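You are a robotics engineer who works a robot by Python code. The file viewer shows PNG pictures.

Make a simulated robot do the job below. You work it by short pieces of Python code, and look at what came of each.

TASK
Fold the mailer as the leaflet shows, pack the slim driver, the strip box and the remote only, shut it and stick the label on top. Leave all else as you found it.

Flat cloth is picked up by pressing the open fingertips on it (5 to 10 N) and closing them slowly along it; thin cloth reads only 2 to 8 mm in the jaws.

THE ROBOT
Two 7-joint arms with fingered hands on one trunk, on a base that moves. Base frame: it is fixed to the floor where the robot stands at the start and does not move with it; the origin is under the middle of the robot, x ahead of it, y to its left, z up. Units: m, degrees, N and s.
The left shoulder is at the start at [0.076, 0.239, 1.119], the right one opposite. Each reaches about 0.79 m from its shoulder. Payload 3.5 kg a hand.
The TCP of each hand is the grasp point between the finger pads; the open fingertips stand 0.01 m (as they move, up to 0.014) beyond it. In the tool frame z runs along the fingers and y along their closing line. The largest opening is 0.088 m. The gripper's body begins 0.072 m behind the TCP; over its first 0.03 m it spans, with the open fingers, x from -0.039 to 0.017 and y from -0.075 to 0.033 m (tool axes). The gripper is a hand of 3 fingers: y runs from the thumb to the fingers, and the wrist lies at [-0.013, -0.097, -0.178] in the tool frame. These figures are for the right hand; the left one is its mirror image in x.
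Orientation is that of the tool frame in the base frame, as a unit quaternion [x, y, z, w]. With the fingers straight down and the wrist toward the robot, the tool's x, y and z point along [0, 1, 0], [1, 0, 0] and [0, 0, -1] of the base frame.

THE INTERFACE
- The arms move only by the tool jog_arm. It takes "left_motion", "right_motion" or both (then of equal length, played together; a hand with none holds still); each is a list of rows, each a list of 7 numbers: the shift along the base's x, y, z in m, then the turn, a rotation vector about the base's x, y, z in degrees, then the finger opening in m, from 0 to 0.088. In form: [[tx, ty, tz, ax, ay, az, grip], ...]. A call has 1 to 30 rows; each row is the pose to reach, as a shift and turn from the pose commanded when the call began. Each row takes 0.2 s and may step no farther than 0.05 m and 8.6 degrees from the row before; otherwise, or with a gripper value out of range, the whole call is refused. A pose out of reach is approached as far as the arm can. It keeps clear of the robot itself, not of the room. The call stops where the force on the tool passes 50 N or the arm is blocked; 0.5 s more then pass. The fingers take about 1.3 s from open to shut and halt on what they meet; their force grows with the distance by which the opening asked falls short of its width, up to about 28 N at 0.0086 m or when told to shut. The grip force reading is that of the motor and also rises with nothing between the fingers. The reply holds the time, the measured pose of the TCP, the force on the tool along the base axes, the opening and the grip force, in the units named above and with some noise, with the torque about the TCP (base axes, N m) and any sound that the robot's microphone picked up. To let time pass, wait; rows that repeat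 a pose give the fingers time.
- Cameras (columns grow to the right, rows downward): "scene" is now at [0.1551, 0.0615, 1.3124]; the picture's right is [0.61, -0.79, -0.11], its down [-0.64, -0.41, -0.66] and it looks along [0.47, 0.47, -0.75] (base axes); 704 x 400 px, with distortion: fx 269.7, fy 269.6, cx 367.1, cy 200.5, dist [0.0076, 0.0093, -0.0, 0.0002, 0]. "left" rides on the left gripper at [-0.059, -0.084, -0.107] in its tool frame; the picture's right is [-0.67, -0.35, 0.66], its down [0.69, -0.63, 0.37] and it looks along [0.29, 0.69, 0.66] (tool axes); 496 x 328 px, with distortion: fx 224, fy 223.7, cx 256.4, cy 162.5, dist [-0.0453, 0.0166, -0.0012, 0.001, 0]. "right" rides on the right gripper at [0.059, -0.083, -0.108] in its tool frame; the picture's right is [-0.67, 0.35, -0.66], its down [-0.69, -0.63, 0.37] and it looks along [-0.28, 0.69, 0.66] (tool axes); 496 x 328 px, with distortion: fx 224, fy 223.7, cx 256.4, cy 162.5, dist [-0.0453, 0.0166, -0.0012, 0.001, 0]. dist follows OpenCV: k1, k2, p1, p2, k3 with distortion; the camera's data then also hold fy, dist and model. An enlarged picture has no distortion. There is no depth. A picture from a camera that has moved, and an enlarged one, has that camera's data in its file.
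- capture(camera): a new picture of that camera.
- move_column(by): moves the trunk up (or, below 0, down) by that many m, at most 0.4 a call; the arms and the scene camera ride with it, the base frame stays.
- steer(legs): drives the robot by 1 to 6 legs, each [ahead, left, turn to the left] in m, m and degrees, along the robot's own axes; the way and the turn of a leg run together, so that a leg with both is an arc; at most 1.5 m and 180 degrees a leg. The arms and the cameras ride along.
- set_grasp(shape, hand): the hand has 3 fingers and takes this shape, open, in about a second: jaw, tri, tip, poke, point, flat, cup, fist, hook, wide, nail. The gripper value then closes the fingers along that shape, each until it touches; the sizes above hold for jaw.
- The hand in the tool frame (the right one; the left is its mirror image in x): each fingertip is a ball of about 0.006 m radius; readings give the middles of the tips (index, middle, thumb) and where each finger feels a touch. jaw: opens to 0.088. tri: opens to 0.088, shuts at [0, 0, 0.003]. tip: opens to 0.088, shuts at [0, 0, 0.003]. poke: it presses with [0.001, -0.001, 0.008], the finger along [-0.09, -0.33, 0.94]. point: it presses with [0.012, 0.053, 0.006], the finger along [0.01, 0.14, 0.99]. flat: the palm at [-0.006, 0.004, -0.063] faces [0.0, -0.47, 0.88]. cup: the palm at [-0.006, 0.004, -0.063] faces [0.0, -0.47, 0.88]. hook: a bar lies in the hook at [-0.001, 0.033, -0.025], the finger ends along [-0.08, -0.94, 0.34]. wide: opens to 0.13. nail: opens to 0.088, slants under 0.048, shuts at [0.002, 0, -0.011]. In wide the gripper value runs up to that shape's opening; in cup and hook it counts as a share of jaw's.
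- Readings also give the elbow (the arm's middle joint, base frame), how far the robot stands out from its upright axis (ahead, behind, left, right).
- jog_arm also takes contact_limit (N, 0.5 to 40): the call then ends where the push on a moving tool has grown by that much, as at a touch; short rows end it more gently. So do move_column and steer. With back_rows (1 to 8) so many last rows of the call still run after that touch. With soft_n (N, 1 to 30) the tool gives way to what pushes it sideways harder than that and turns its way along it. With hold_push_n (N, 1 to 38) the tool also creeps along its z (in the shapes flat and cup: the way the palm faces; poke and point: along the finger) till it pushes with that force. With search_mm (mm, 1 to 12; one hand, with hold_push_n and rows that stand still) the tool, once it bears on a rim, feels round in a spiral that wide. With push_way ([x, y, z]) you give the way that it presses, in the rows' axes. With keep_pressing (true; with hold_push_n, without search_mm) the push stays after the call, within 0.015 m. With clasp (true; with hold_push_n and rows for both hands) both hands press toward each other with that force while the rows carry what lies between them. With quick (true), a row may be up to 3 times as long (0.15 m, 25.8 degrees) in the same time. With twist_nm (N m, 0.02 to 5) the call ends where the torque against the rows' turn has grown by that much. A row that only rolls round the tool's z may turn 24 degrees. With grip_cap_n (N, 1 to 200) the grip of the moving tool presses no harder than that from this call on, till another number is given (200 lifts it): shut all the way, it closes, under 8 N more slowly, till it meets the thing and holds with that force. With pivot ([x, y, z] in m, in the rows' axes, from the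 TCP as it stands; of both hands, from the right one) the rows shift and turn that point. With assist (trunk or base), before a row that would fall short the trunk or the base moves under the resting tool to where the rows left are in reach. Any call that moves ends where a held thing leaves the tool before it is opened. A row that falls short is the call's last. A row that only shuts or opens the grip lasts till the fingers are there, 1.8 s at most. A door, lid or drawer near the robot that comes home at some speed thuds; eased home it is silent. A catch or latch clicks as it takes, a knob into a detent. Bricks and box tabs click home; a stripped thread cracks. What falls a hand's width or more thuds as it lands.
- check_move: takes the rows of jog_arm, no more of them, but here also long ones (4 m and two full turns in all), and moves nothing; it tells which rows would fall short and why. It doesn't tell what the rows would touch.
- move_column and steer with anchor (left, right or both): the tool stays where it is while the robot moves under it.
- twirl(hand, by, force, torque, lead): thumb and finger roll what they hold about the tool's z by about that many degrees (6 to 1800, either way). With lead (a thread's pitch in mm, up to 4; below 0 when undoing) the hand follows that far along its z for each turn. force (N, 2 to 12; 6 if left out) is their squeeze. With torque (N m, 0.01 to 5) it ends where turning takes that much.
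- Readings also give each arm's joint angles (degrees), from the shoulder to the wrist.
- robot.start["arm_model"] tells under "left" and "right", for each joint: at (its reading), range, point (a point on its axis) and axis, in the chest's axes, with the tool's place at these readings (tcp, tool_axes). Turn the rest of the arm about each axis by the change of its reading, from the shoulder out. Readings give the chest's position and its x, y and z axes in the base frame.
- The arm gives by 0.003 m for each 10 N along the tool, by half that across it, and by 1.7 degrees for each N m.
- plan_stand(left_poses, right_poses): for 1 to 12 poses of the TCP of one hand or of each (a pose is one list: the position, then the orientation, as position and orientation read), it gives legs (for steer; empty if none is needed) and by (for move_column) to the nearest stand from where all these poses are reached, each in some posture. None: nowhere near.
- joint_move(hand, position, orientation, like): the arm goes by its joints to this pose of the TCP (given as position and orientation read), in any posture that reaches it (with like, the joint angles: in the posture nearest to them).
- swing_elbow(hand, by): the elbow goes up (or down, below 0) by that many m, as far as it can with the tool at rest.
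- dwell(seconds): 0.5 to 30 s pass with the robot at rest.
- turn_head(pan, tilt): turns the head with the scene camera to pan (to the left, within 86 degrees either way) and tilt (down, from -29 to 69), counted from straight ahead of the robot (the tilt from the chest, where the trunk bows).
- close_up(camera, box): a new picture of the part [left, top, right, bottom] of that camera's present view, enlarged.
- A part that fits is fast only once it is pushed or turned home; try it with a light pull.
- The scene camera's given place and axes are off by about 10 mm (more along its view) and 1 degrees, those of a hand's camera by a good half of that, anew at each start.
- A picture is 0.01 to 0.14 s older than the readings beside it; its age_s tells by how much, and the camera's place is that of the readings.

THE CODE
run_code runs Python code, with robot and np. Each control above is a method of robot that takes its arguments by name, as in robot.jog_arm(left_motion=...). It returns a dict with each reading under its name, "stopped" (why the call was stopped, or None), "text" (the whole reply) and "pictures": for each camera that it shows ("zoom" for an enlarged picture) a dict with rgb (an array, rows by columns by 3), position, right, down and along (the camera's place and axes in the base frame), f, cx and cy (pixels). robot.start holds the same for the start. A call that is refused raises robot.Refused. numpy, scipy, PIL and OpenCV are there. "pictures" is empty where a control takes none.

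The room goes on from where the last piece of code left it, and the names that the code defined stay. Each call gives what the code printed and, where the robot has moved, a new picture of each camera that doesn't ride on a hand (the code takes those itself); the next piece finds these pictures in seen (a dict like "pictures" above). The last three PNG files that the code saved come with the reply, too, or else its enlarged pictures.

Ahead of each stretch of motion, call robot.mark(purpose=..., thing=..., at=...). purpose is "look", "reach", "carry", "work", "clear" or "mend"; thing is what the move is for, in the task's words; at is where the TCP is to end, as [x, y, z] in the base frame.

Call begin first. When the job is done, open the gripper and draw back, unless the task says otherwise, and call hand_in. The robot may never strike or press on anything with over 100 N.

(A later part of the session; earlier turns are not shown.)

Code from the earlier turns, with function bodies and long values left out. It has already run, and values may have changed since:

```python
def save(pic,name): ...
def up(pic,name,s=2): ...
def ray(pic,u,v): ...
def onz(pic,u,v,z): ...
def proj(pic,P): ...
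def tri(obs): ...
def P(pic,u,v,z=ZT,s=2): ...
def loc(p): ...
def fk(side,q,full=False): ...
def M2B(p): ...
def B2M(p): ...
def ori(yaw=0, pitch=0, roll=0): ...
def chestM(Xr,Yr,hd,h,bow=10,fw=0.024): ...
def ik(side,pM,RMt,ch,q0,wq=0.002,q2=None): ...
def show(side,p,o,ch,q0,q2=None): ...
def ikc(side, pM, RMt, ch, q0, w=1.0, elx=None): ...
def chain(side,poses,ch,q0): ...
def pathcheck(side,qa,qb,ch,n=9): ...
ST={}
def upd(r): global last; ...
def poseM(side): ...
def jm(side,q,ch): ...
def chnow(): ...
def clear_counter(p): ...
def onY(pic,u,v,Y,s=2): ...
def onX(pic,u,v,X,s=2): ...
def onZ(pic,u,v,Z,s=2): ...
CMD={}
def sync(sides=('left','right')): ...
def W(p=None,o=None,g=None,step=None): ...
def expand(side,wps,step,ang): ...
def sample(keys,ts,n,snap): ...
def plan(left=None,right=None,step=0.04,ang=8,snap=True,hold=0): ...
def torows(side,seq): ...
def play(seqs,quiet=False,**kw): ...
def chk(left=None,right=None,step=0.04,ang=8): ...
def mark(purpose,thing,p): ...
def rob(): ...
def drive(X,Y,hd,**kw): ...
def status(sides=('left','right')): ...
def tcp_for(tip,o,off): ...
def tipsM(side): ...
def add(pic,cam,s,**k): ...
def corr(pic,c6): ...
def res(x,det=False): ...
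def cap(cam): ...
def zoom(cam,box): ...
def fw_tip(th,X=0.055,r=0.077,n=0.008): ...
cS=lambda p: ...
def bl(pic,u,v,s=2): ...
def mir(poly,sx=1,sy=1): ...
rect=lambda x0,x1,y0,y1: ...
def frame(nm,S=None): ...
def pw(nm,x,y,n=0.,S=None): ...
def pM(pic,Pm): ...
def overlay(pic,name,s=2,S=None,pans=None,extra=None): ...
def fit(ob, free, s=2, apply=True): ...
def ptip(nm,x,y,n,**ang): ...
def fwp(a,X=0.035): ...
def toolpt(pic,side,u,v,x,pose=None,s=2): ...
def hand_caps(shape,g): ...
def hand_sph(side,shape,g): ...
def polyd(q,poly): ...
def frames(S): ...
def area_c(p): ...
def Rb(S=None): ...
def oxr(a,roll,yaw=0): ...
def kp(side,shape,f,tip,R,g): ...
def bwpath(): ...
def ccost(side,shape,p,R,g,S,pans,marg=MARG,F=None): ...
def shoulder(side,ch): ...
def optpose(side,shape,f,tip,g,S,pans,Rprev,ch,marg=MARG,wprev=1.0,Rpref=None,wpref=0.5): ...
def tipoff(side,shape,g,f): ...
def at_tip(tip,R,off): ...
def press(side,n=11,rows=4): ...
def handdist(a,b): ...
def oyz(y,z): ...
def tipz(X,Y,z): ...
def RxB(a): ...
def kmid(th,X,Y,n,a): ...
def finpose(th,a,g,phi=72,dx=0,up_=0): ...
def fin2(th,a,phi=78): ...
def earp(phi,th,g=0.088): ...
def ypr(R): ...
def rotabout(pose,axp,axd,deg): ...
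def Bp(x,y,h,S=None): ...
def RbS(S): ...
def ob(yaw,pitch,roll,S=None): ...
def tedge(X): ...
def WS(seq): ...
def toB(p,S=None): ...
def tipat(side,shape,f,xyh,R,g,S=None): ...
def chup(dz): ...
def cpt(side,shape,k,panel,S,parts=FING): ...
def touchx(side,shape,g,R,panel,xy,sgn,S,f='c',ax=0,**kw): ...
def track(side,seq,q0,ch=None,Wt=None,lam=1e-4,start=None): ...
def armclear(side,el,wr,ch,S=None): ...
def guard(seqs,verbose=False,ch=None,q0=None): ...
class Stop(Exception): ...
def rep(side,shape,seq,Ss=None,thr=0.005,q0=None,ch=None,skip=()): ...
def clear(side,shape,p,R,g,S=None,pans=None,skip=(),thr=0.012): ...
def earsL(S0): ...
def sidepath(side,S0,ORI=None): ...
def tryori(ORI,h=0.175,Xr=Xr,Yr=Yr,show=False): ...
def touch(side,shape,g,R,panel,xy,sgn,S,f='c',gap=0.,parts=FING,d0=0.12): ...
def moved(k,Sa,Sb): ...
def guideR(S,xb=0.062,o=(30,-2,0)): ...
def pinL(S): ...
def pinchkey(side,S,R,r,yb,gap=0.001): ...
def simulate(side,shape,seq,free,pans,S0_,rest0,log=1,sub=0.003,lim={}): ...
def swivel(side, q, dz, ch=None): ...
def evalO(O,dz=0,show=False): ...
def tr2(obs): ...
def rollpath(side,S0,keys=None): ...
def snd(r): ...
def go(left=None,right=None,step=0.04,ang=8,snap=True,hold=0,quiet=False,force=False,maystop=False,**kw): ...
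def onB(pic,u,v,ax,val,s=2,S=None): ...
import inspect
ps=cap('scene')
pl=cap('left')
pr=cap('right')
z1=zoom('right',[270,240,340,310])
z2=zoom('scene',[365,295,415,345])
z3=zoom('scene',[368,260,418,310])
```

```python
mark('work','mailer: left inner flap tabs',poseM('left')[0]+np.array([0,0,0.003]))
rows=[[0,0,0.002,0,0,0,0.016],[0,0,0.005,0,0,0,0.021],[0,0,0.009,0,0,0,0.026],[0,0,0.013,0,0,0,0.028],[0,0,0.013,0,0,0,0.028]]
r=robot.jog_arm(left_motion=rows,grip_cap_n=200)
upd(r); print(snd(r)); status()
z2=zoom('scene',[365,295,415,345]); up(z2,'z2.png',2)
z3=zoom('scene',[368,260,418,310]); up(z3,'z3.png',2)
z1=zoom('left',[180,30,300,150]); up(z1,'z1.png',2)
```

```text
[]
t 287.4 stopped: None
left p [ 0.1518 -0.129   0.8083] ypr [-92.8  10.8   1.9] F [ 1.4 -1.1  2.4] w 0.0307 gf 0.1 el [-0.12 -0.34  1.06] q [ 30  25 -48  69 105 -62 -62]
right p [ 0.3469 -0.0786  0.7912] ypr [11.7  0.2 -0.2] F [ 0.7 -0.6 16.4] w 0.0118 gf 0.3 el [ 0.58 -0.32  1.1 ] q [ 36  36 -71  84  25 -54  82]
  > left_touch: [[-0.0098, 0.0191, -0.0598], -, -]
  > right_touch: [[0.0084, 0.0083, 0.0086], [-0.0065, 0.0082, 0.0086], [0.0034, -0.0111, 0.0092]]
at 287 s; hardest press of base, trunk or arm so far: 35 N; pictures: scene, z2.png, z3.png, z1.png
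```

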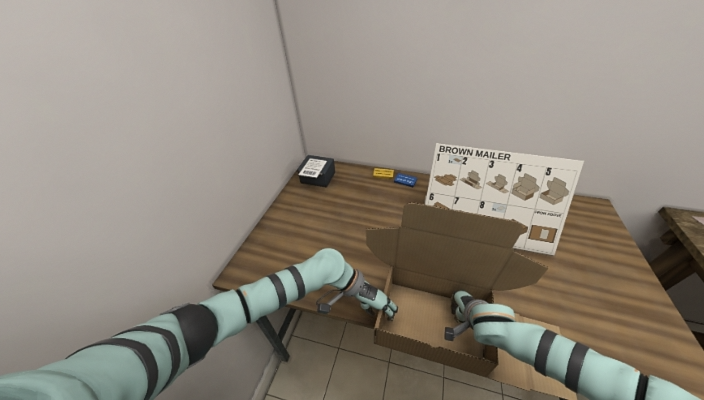

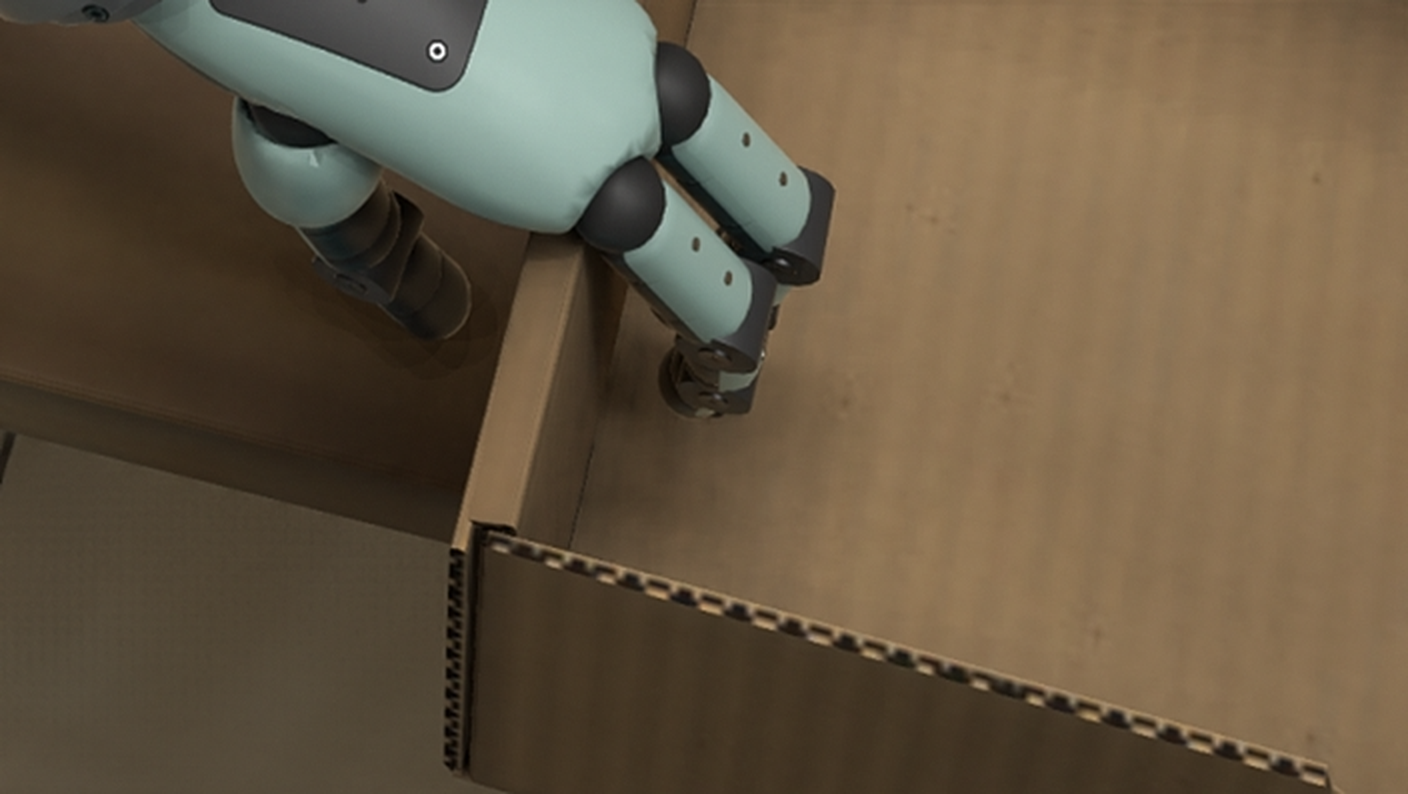

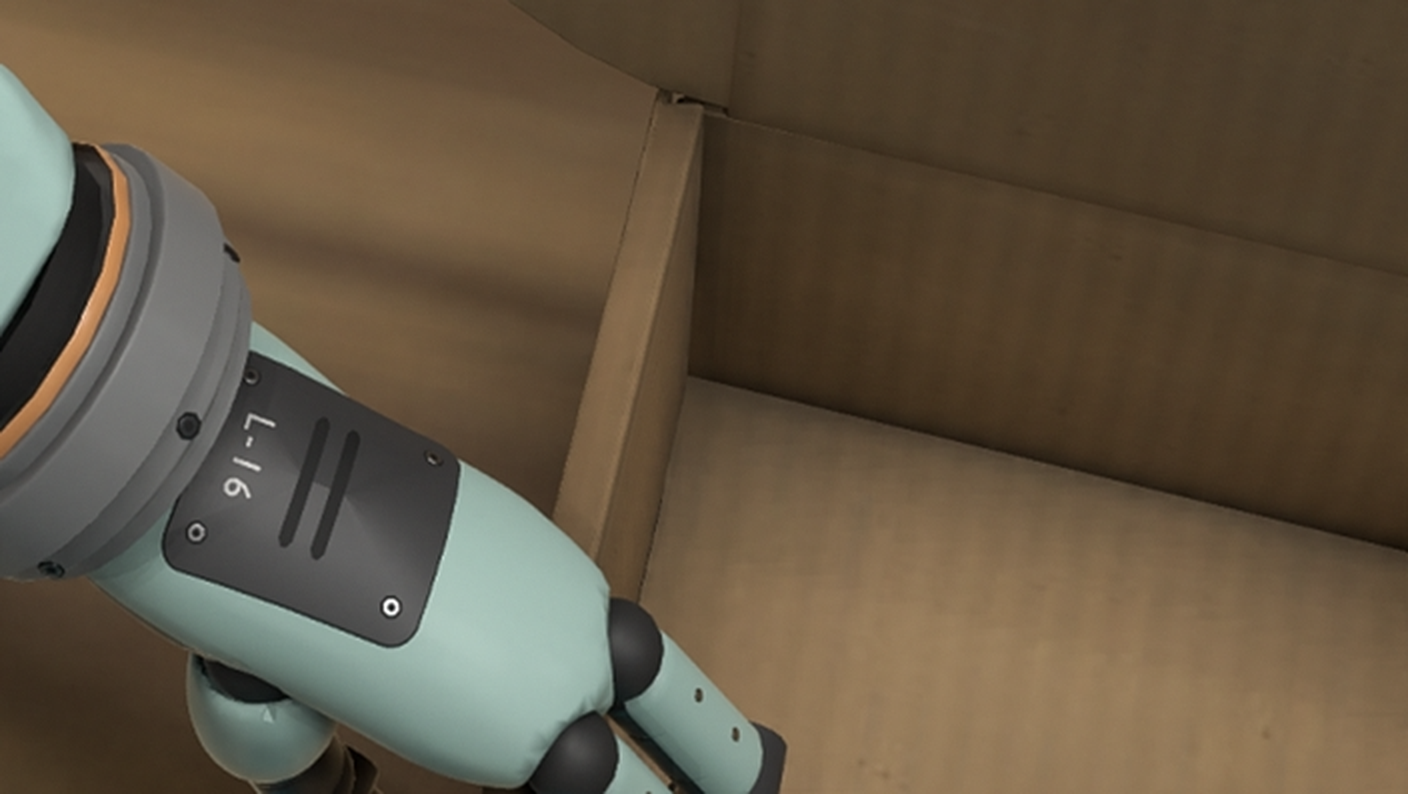

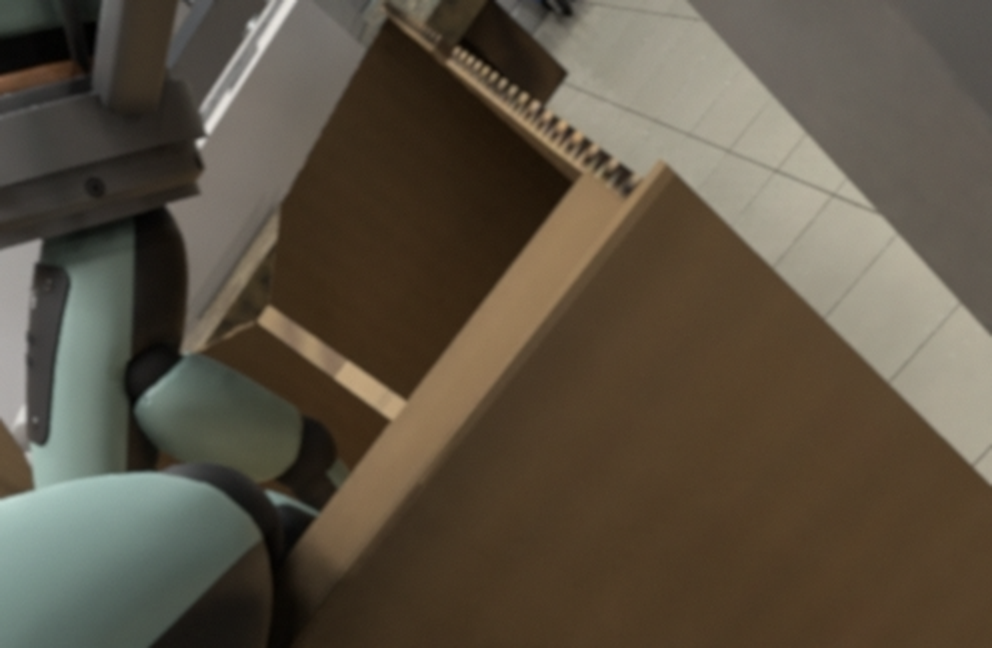

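```python
sync(('left',))
p,R=poseM('left')
CMD['left']=(CMD['left'][0],CMD['left'][1],0.028)
mark('clear','mailer: left inner flap tabs',p+np.array([0,0,0.012]))
r=robot.jog_arm(left_motion=[[0,0,0.006,0,0,0,0.028],[0,0,0.012,0,0,0,0.028],[0,0,0.012,0,0,0,0.028]])
upd(r); print(snd(r)); sync(('left',)); status()
z2=zoom('scene',[365,295,415,345]); up(z2,'z2.png',2)
z3=zoom('scene',[368,260,418,310]); up(z3,'z3.png',2)
z1=zoom('left',[180,30,300,150]); up(z1,'z1.png',2)
```

```text
[]
t 288.2 stopped: None
left p [ 0.1513 -0.1277  0.8222] ypr [-93.   10.7   2. ] F [ 1.3 -0.4 -1.8] w 0.0287 gf 0.1 el [-0.13 -0.34  1.07] q [ 31  26 -48  72 104 -62 -60]
right p [ 0.347  -0.0786  0.7912] ypr [11.7  0.2 -0.2] F [ 0.3 -1.2 18.7] w 0.0118 gf 0.8 el [ 0.58 -0.32  1.1 ] q [ 36  36 -71  84  25 -54  82]
  > left_touch: [-, [0.0078, 0.0148, 0.0027], -]
  > right_touch: [[0.0075, 0.0079, 0.009], [-0.0063, 0.0083, 0.0088], [0.0031, -0.0115, 0.0086]]
at 288 s; hardest press of base, trunk or arm so far: 35 N; pictures: scene, z2.png, z3.png, z1.png
```

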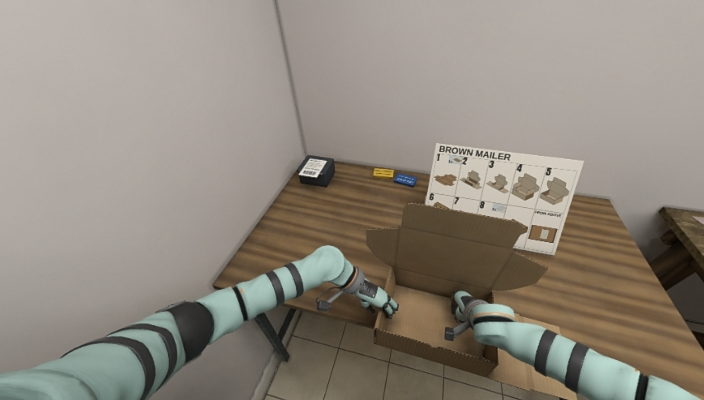

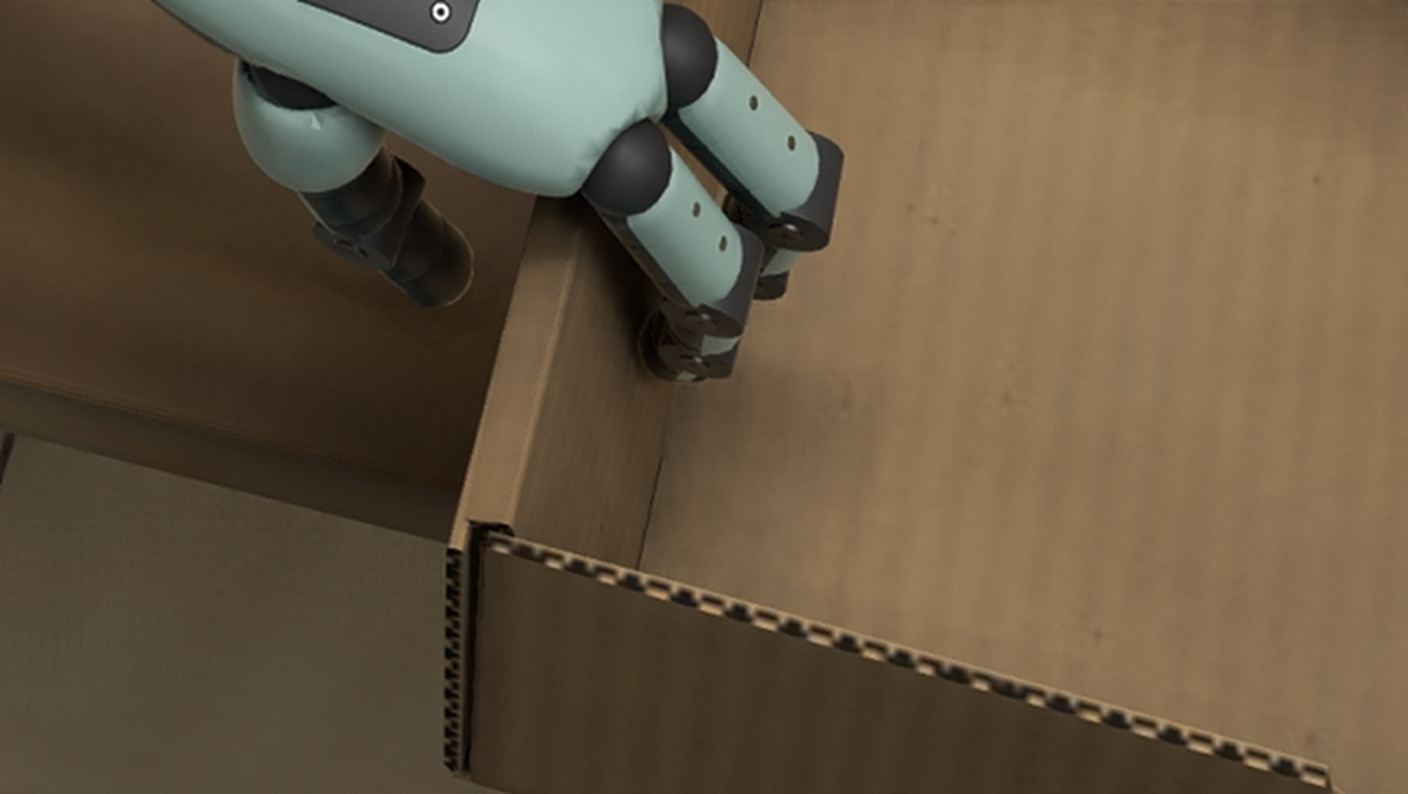

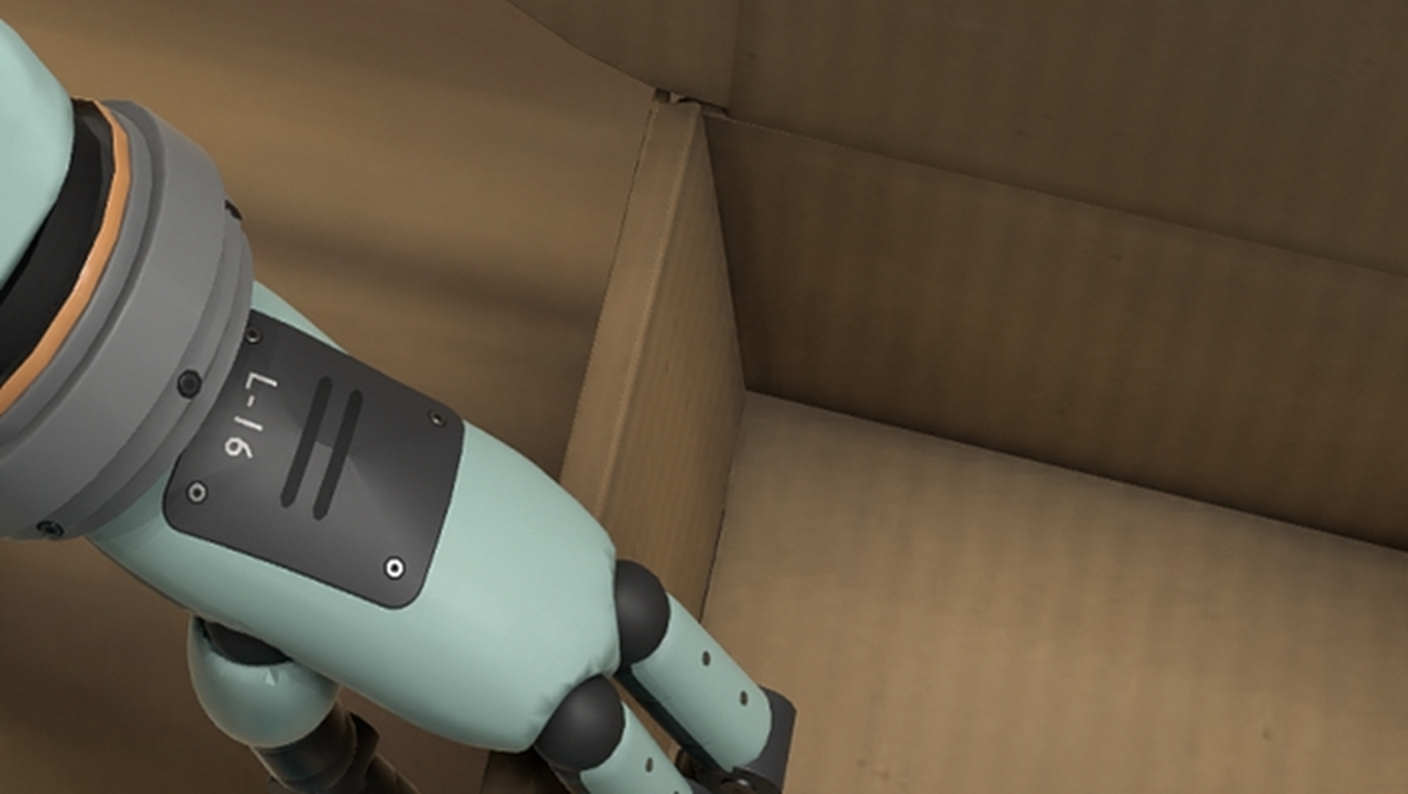

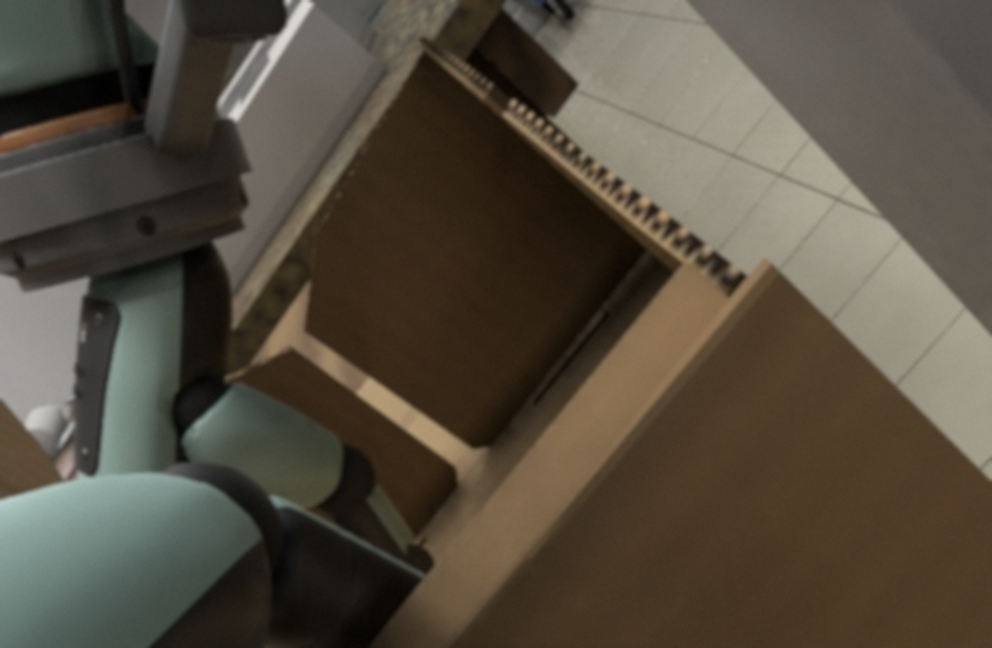

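```python
print(list(ST.keys()))
z1=zoom('scene',[535,310,595,370]); up(z1,'z1.png',2)
z2=zoom('scene',[370,310,400,340]); up(z2,'z2.png',2)
z3=zoom('left',[235,55,295,105]); up(z3,'z3.png',2)
```

```text
['stopped', 'time_s', 'left_position', 'left_orientation', 'left_force', 'left_moment', 'left_width', 'left_gripper_force', 'left_shape', 'left_fingertips', 'left_joint angles', 'left_elbow', 'right_position', 'right_orientation', 'right_force', 'right_moment', 'right_width', 'right_gripper_force', 'right_shape', 'right_fingertips', 'right_joint angles', 'right_elbow', 'trunk travel left (down, up)', 'robot x, y, heading', 'stands out', 'chest position', 'chest axes', 'head pan, tilt', 'the right forearm leant on something, up to 54 N', 'stops so far', 'stopped (right hand)', 'the right forearm leant on something, up to 32 N', "left joints allow a turn about the tool's z of", 'the left forearm leant on something, up to 33 N', 'stopped in row 2 (left hand)', "right joints allow a turn about the tool's z of", 'left_touch', 'stopped in row 8 (left hand)', 'left_mean force', 'right_mean force', 'right_touch', 'stopped in row 5 (right hand)', 'stopped in row 7 (right hand)', 'left_still pressing with', 'stopped in row 17 (right hand)', 'the left forearm leant on something, up to 41 N', 'hardest press of base, trunk or arm so far', 'stopped in row 10 (left hand)', 'right_still pressing with', 'the left forearm leant on something, up to 7 N', 'stopped in row 2 (right hand)', 'stopped in row 4 (left hand)']
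at 288 s; hardest press of base, trunk or arm so far: 35 N; pictures: z1.png, z2.png, z3.png
```

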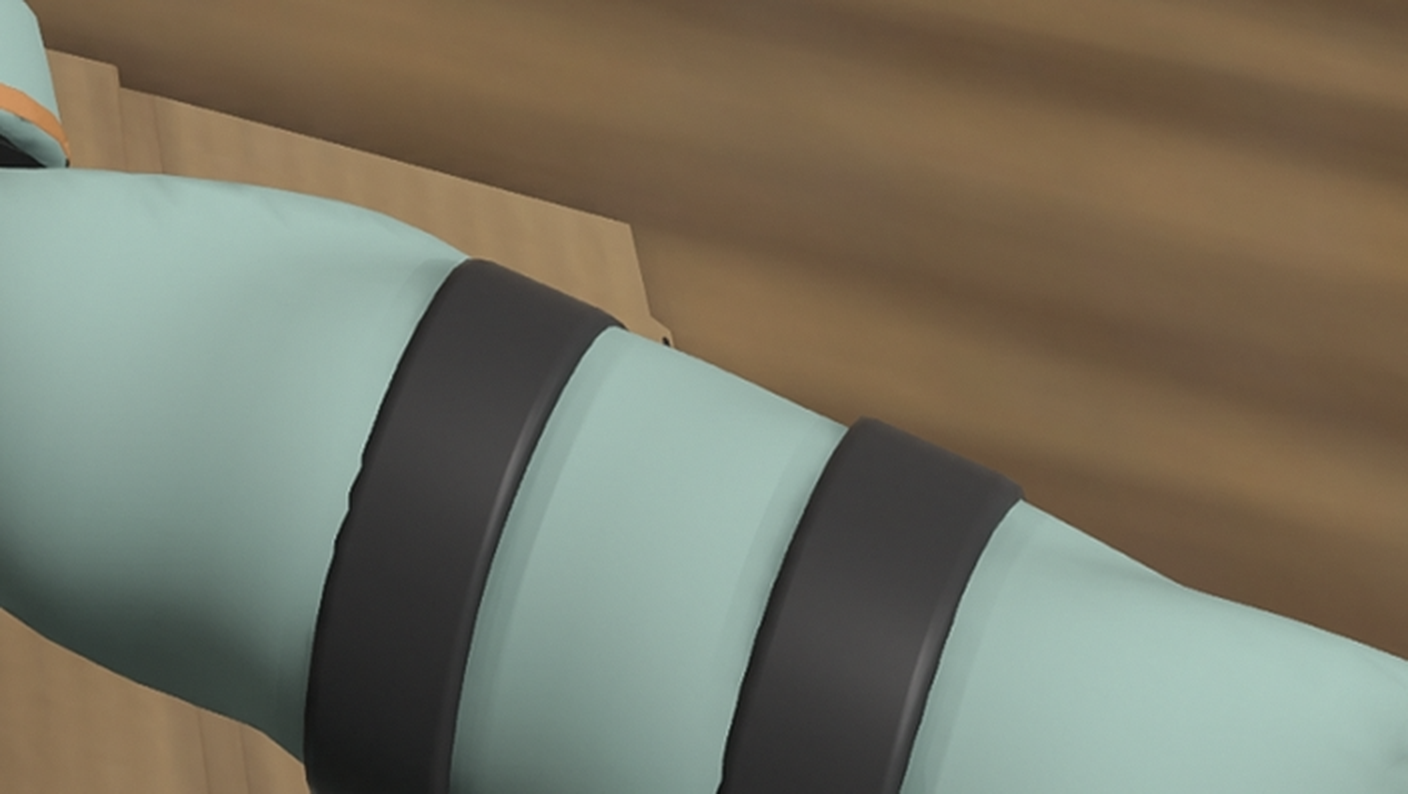

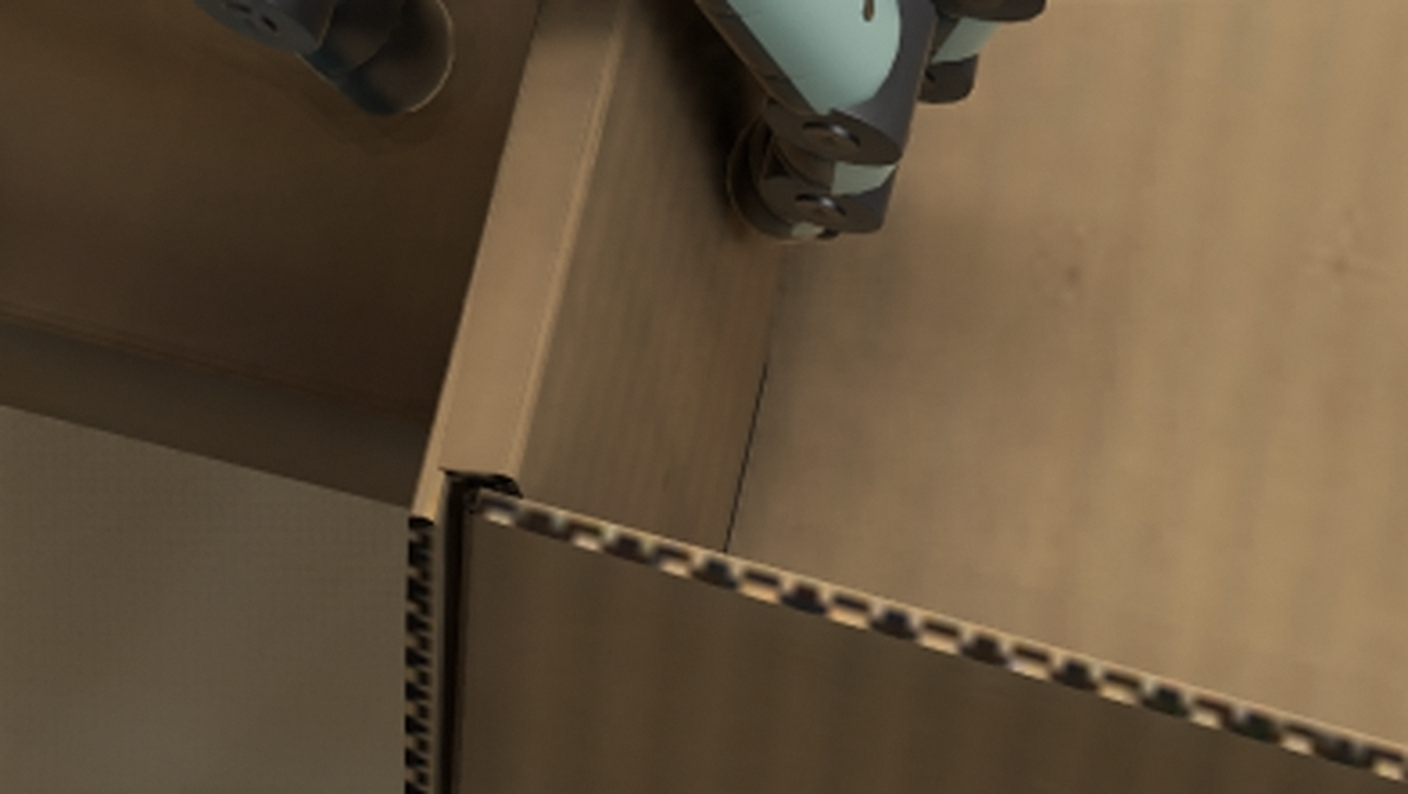

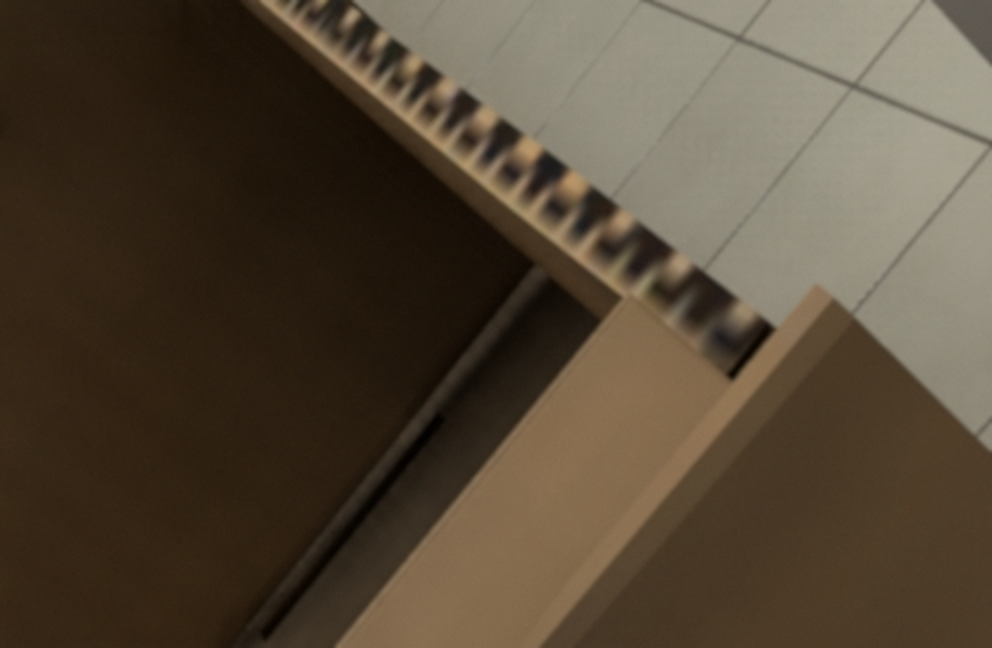

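```python
from PIL import Image
import cv2
def enh(pics,box,name,s=6):
    a=np.mean([p['rgb'].astype(float) for p in pics],0)
    x0,y0,x1,y1=box
    a=a[y0:y1,x0:x1]
    lo,hi=np.percentile(a.mean(2),[1,99])
    g=np.clip((a.mean(2)-lo)/(hi-lo),0,1)*255
    g=cv2.resize(g.astype(np.uint8),None,fx=s,fy=s,interpolation=cv2.INTER_CUBIC)
    Image.fromarray(g).save(name)
zs=[zoom('scene',[370,310,400,340]) for i in range(6)]
print(zs[0]['rgb'].shape, zs[0]['f'])
enh(zs,(330,110,450,290),'e1.png',6)
zs2=[zoom('scene',[380,275,410,305]) for i in range(6)]
up(zs2[0],'e2.png',2)
enh(zs2,(280,60,480,397),'e3.png',3)
```

```text
(397, 704, 3) 3583.8
at 288 s; hardest press of base, trunk or arm so far: 35 N; pictures: e1.png, e2.png, e3.png
```

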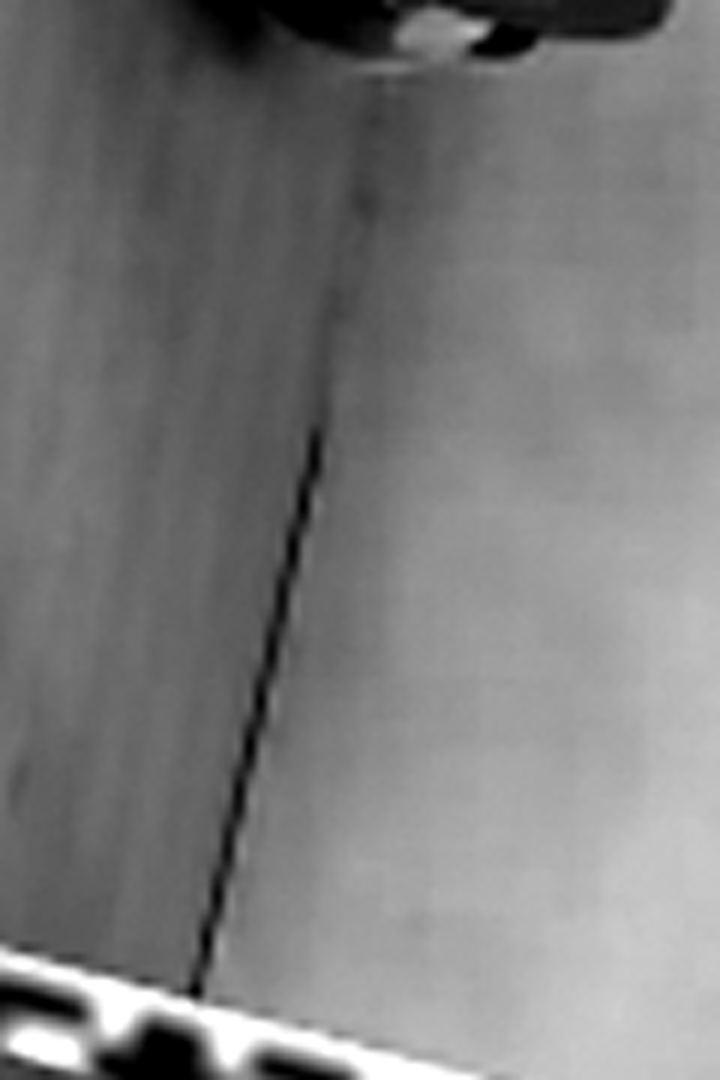

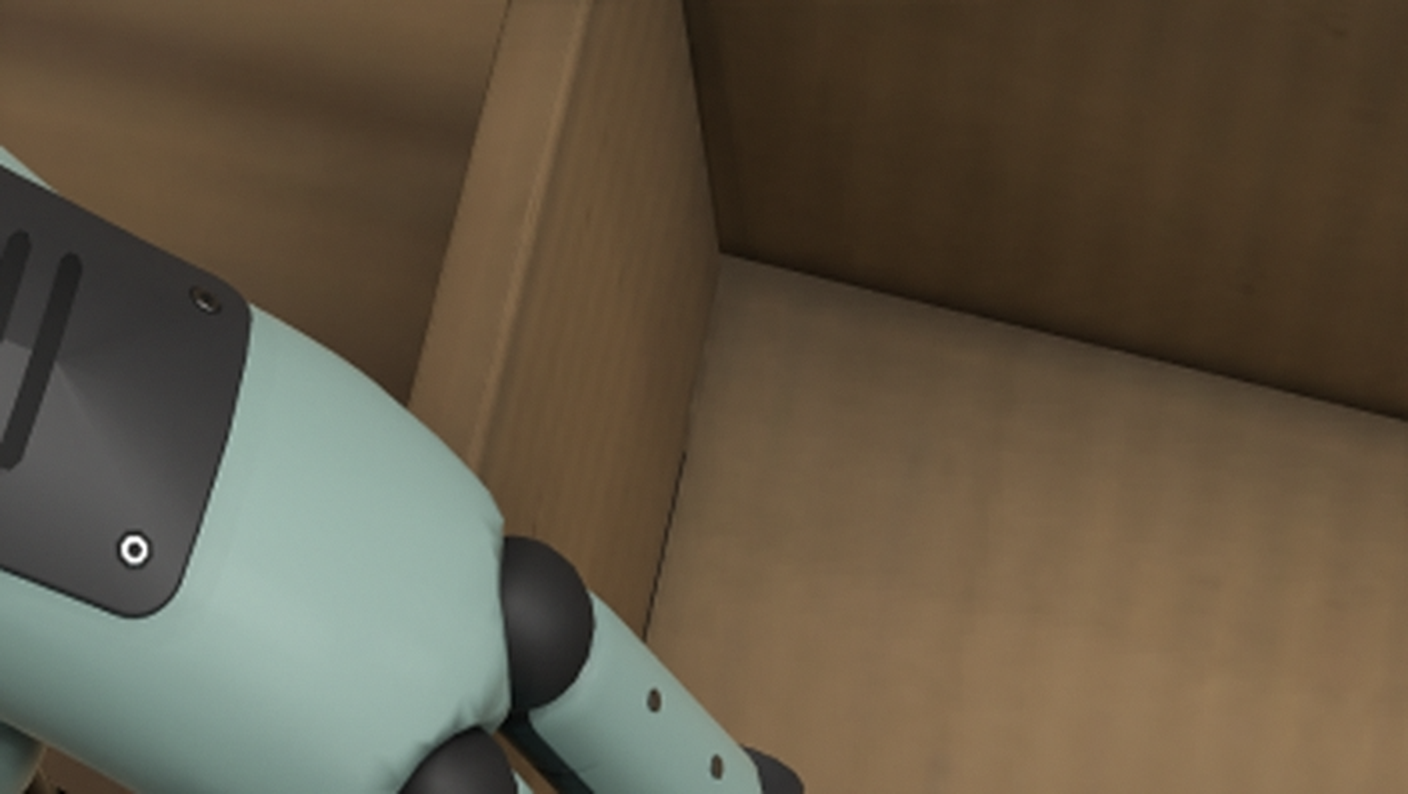

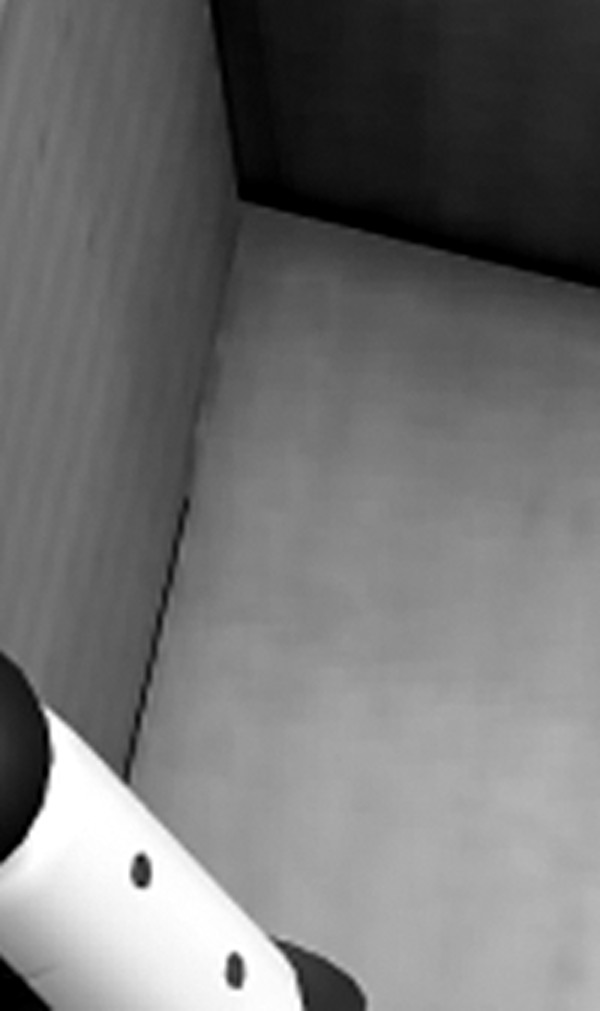

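```python
z1=zoom('right',[270,240,340,310])
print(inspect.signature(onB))
for nm,(u,v) in dict(slot_in_near=(392,480),slot_out_near=(427,528),slot_in_far=(548,105),slot_out_far=(576,147),ear_near=(415,646),ear_far=(630,50),ear_mid=(520,350)).items():
    print(nm,[np.round(onB(z1,u,v,2,h)*1000,1) for h in (0.0005,0.002)])
for nm,(u,v) in dict(slot_bot_out_far=(552,150),slot_bot_out_near=(411,503)).items():
    print(nm,[np.round(onB(z1,u,v,2,h)*1000,1) for h in (-0.0015,-0.002,-0.0025,-0.003)])
print(B2M(np.array(z1['position'])))
z2=zoom('right',[280,200,350,270]); up(z2,'z2.png',2)
z3=zoom('right',[400,270,496,328]); up(z3,'z3.png',2)
```

```text
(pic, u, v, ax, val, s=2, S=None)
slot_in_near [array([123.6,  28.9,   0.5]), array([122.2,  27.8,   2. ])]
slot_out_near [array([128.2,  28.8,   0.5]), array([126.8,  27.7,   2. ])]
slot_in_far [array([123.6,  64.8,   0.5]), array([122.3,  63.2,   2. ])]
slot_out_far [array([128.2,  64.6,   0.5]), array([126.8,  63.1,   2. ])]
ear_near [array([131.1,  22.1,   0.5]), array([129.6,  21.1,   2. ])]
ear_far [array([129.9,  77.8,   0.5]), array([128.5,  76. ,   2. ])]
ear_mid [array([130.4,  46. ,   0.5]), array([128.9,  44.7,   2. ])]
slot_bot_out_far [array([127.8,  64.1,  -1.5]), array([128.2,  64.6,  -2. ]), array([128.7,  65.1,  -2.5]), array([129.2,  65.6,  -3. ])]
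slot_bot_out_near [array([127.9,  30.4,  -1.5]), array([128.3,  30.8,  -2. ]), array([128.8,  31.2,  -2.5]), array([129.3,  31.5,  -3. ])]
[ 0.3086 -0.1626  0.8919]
at 288 s; hardest press of base, trunk or arm so far: 35 N; pictures: z2.png, z3.png
```

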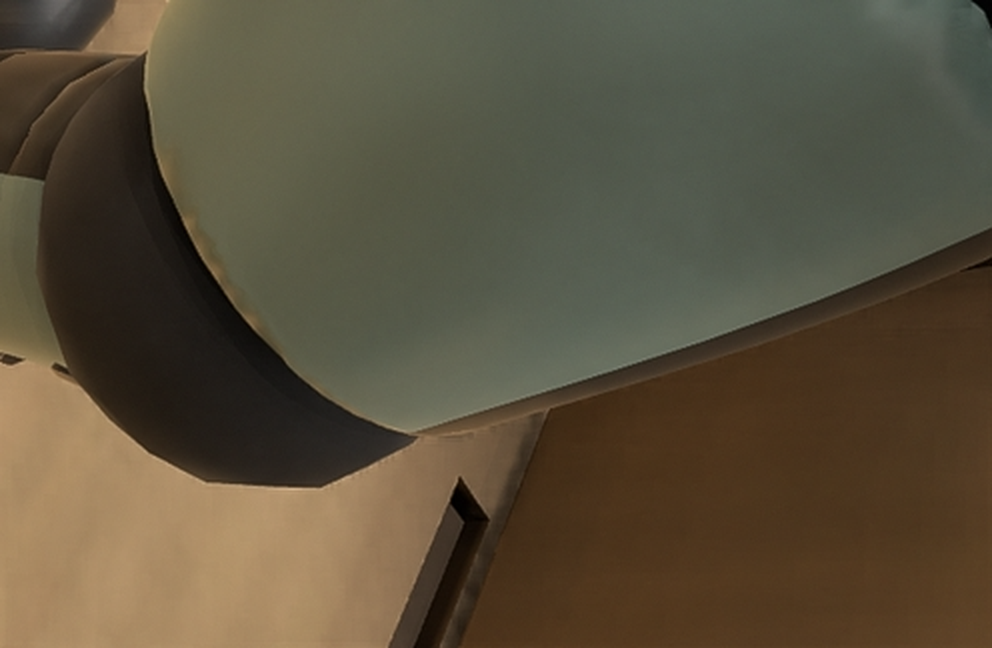

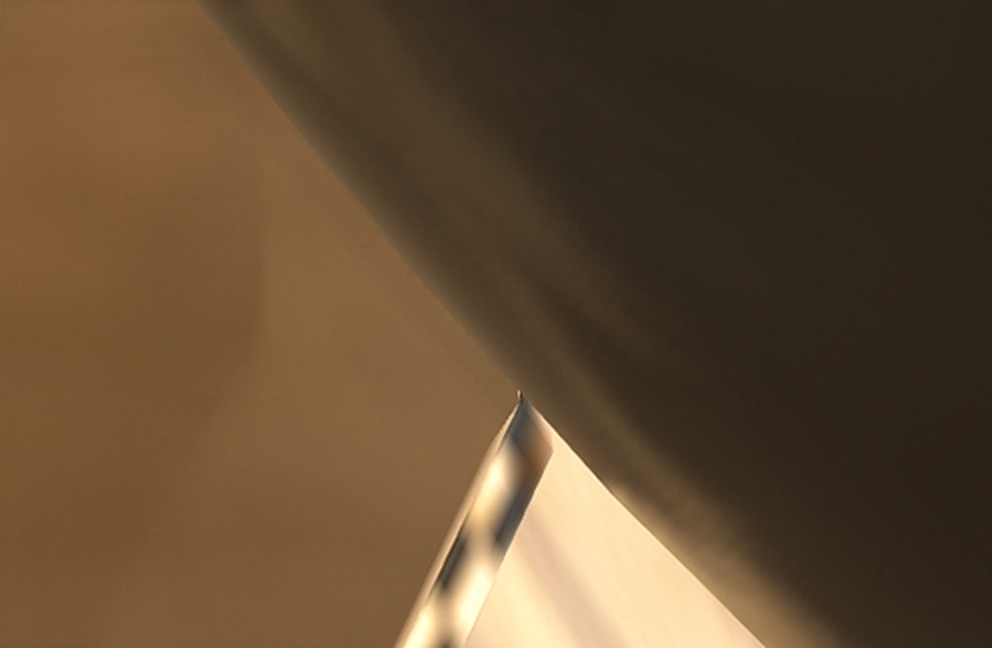

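```python
zl=[zoom('left',[255,62,295,98]) for i in range(4)]
print(zl[0]['rgb'].shape)
a=np.mean([p['rgb'].astype(float) for p in zl],0)
a=np.clip((a/255)**0.8*300,0,255).astype(np.uint8)
Image.fromarray(a).resize((a.shape[1]*3,a.shape[0]*3),Image.BICUBIC).save('z1.png')
print(toB(B2M(np.array(zl[0]['position']))))
```

```text
(324, 496, 3)
[-0.2313 -0.0836  0.1312]
at 288 s; hardest press of base, trunk or arm so far: 35 N; pictures: z1.png
```

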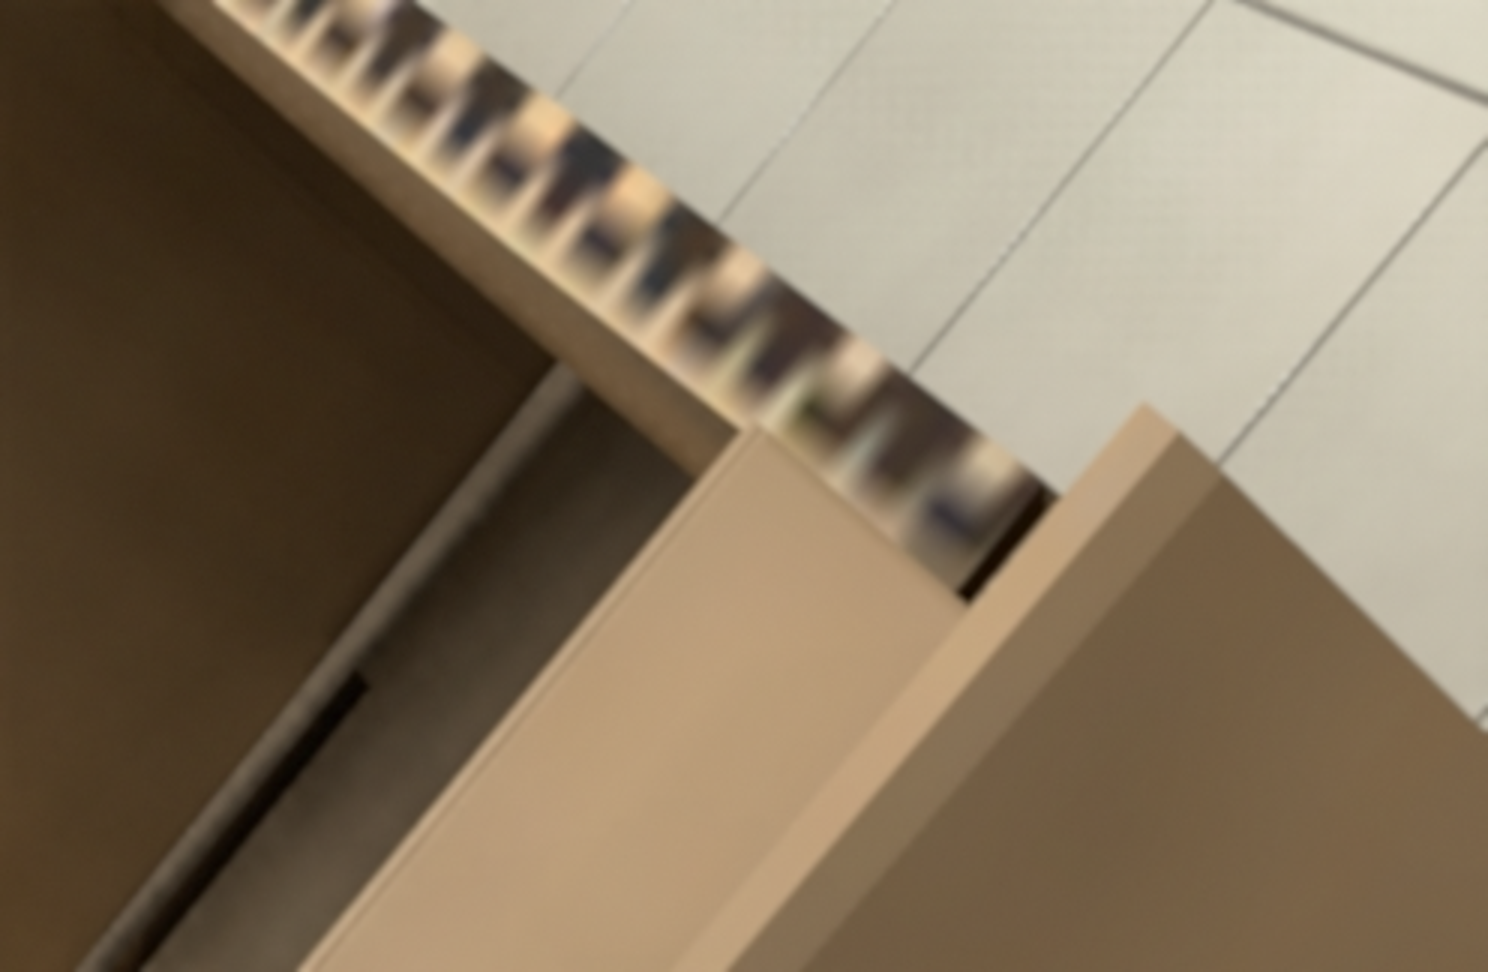

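```python
def rayB(pic,u,v,s):
    c=toB(B2M(np.array(pic['position'])))
    q=onB(pic,u,v,0,-0.13,s)
    d=q-c
    return c,d/np.linalg.norm(d)
for nm,(u,v) in dict(outer=(1215,470),outer2=(800,970),facet=(1180,432),facet2=(725,970),ridge=(1145,402),ridge2=(670,970),inner=(760,425),inner2=(318,970),sil=(742,428),sil2=(298,970)).items():
    c,d=rayB(zl[0],u,v,3)
    print(nm,'elev',round(np.degrees(np.arctan2(-d[2],d[0])),2),'z at x=-0.136/-0.1345/-0.127',[round((c[2]+(x-c[0])*d[2]/d[0])*1000,2) for x in (-0.136,-0.1345,-0.127)])
zs=zoom('scene',[370,310,400,340])
for nm,(u,v) in dict(outer=(410,518),outer2=(540,0),s_out=(441,467),s_in=(508,478),s_in2=(612,0),flap=(520,485),flap2=(628,0),bead=(765,365),bead2=(727,550)).items():
    c=toB(B2M(np.array(zs['position']))); q=onB(zs,u,v,2,0.08,2); d=q-c
    print(nm,'x at z=0,86,88',[round((c[0]+(z-c[2])*d[0]/d[2])*1000,2) for z in (0.0,0.086,0.088)], 'y', [round((c[1]+(z-c[2])*d[1]/d[2])*1000,2) for z in (0.0,0.086,0.088)])
print(c)
```

```text
outer elev 24.83 z at x=-0.136/-0.1345/-0.127 [np.float64(87.09), np.float64(86.39), np.float64(82.92)]
outer2 elev 24.88 z at x=-0.136/-0.1345/-0.127 [np.float64(86.99), np.float64(86.29), np.float64(82.81)]
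facet elev 24.37 z at x=-0.136/-0.1345/-0.127 [np.float64(88.0), np.float64(87.32), np.float64(83.92)]
facet2 elev 24.35 z at x=-0.136/-0.1345/-0.127 [np.float64(88.04), np.float64(87.36), np.float64(83.97)]
ridge elev 23.97 z at x=-0.136/-0.1345/-0.127 [np.float64(88.82), np.float64(88.15), np.float64(84.82)]
ridge2 elev 23.97 z at x=-0.136/-0.1345/-0.127 [np.float64(88.81), np.float64(88.15), np.float64(84.81)]
inner elev 21.47 z at x=-0.136/-0.1345/-0.127 [np.float64(93.7), np.float64(93.11), np.float64(90.16)]
inner2 elev 21.48 z at x=-0.136/-0.1345/-0.127 [np.float64(93.67), np.float64(93.08), np.float64(90.13)]
sil elev 21.36 z at x=-0.136/-0.1345/-0.127 [np.float64(93.9), np.float64(93.32), np.float64(90.38)]
sil2 elev 21.34 z at x=-0.136/-0.1345/-0.127 [np.float64(93.95), np.float64(93.36), np.float64(90.43)]
outer x at z=0,86,88 [np.float64(-142.92), np.float64(-135.86), np.float64(-135.7)] y [np.float64(-54.77), np.float64(-87.57), np.float64(-88.33)]
outer2 x at z=0,86,88 [np.float64(-142.7), np.float64(-135.67), np.float64(-135.51)] y [np.float64(-1.27), np.float64(-40.45), np.float64(-41.36)]
s_out x at z=0,86,88 [np.float64(-141.18), np.float64(-134.33), np.float64(-134.17)] y [np.float64(-49.28), np.float64(-82.73), np.float64(-83.51)]
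s_in x at z=0,86,88 [np.float64(-134.59), np.float64(-128.53), np.float64(-128.38)] y [np.float64(-48.57), np.float64(-82.11), np.float64(-82.89)]
s_in2 x at z=0,86,88 [np.float64(-135.56), np.float64(-129.38), np.float64(-129.24)] y [np.float64(0.67), np.float64(-38.74), np.float64(-39.65)]
flap x at z=0,86,88 [np.float64(-133.3), np.float64(-127.39), np.float64(-127.25)] y [np.float64(-48.91), np.float64(-82.41), np.float64(-83.19)]
flap2 x at z=0,86,88 [np.float64(-133.98), np.float64(-127.98), np.float64(-127.85)] y [np.float64(1.1), np.float64(-38.36), np.float64(-39.28)]
bead x at z=0,86,88 [np.float64(-112.61), np.float64(-109.16), np.float64(-109.08)] y [np.float64(-31.32), np.float64(-66.91), np.float64(-67.74)]
bead2 x at z=0,86,88 [np.float64(-112.44), np.float64(-109.01), np.float64(-108.93)] y [np.float64(-49.6), np.float64(-83.02), np.float64(-83.79)]
[-0.0837 -0.3302  0.722 ]
at 288 s; hardest press of base, trunk or arm so far: 35 N; pictures: 463_zoom.png
```

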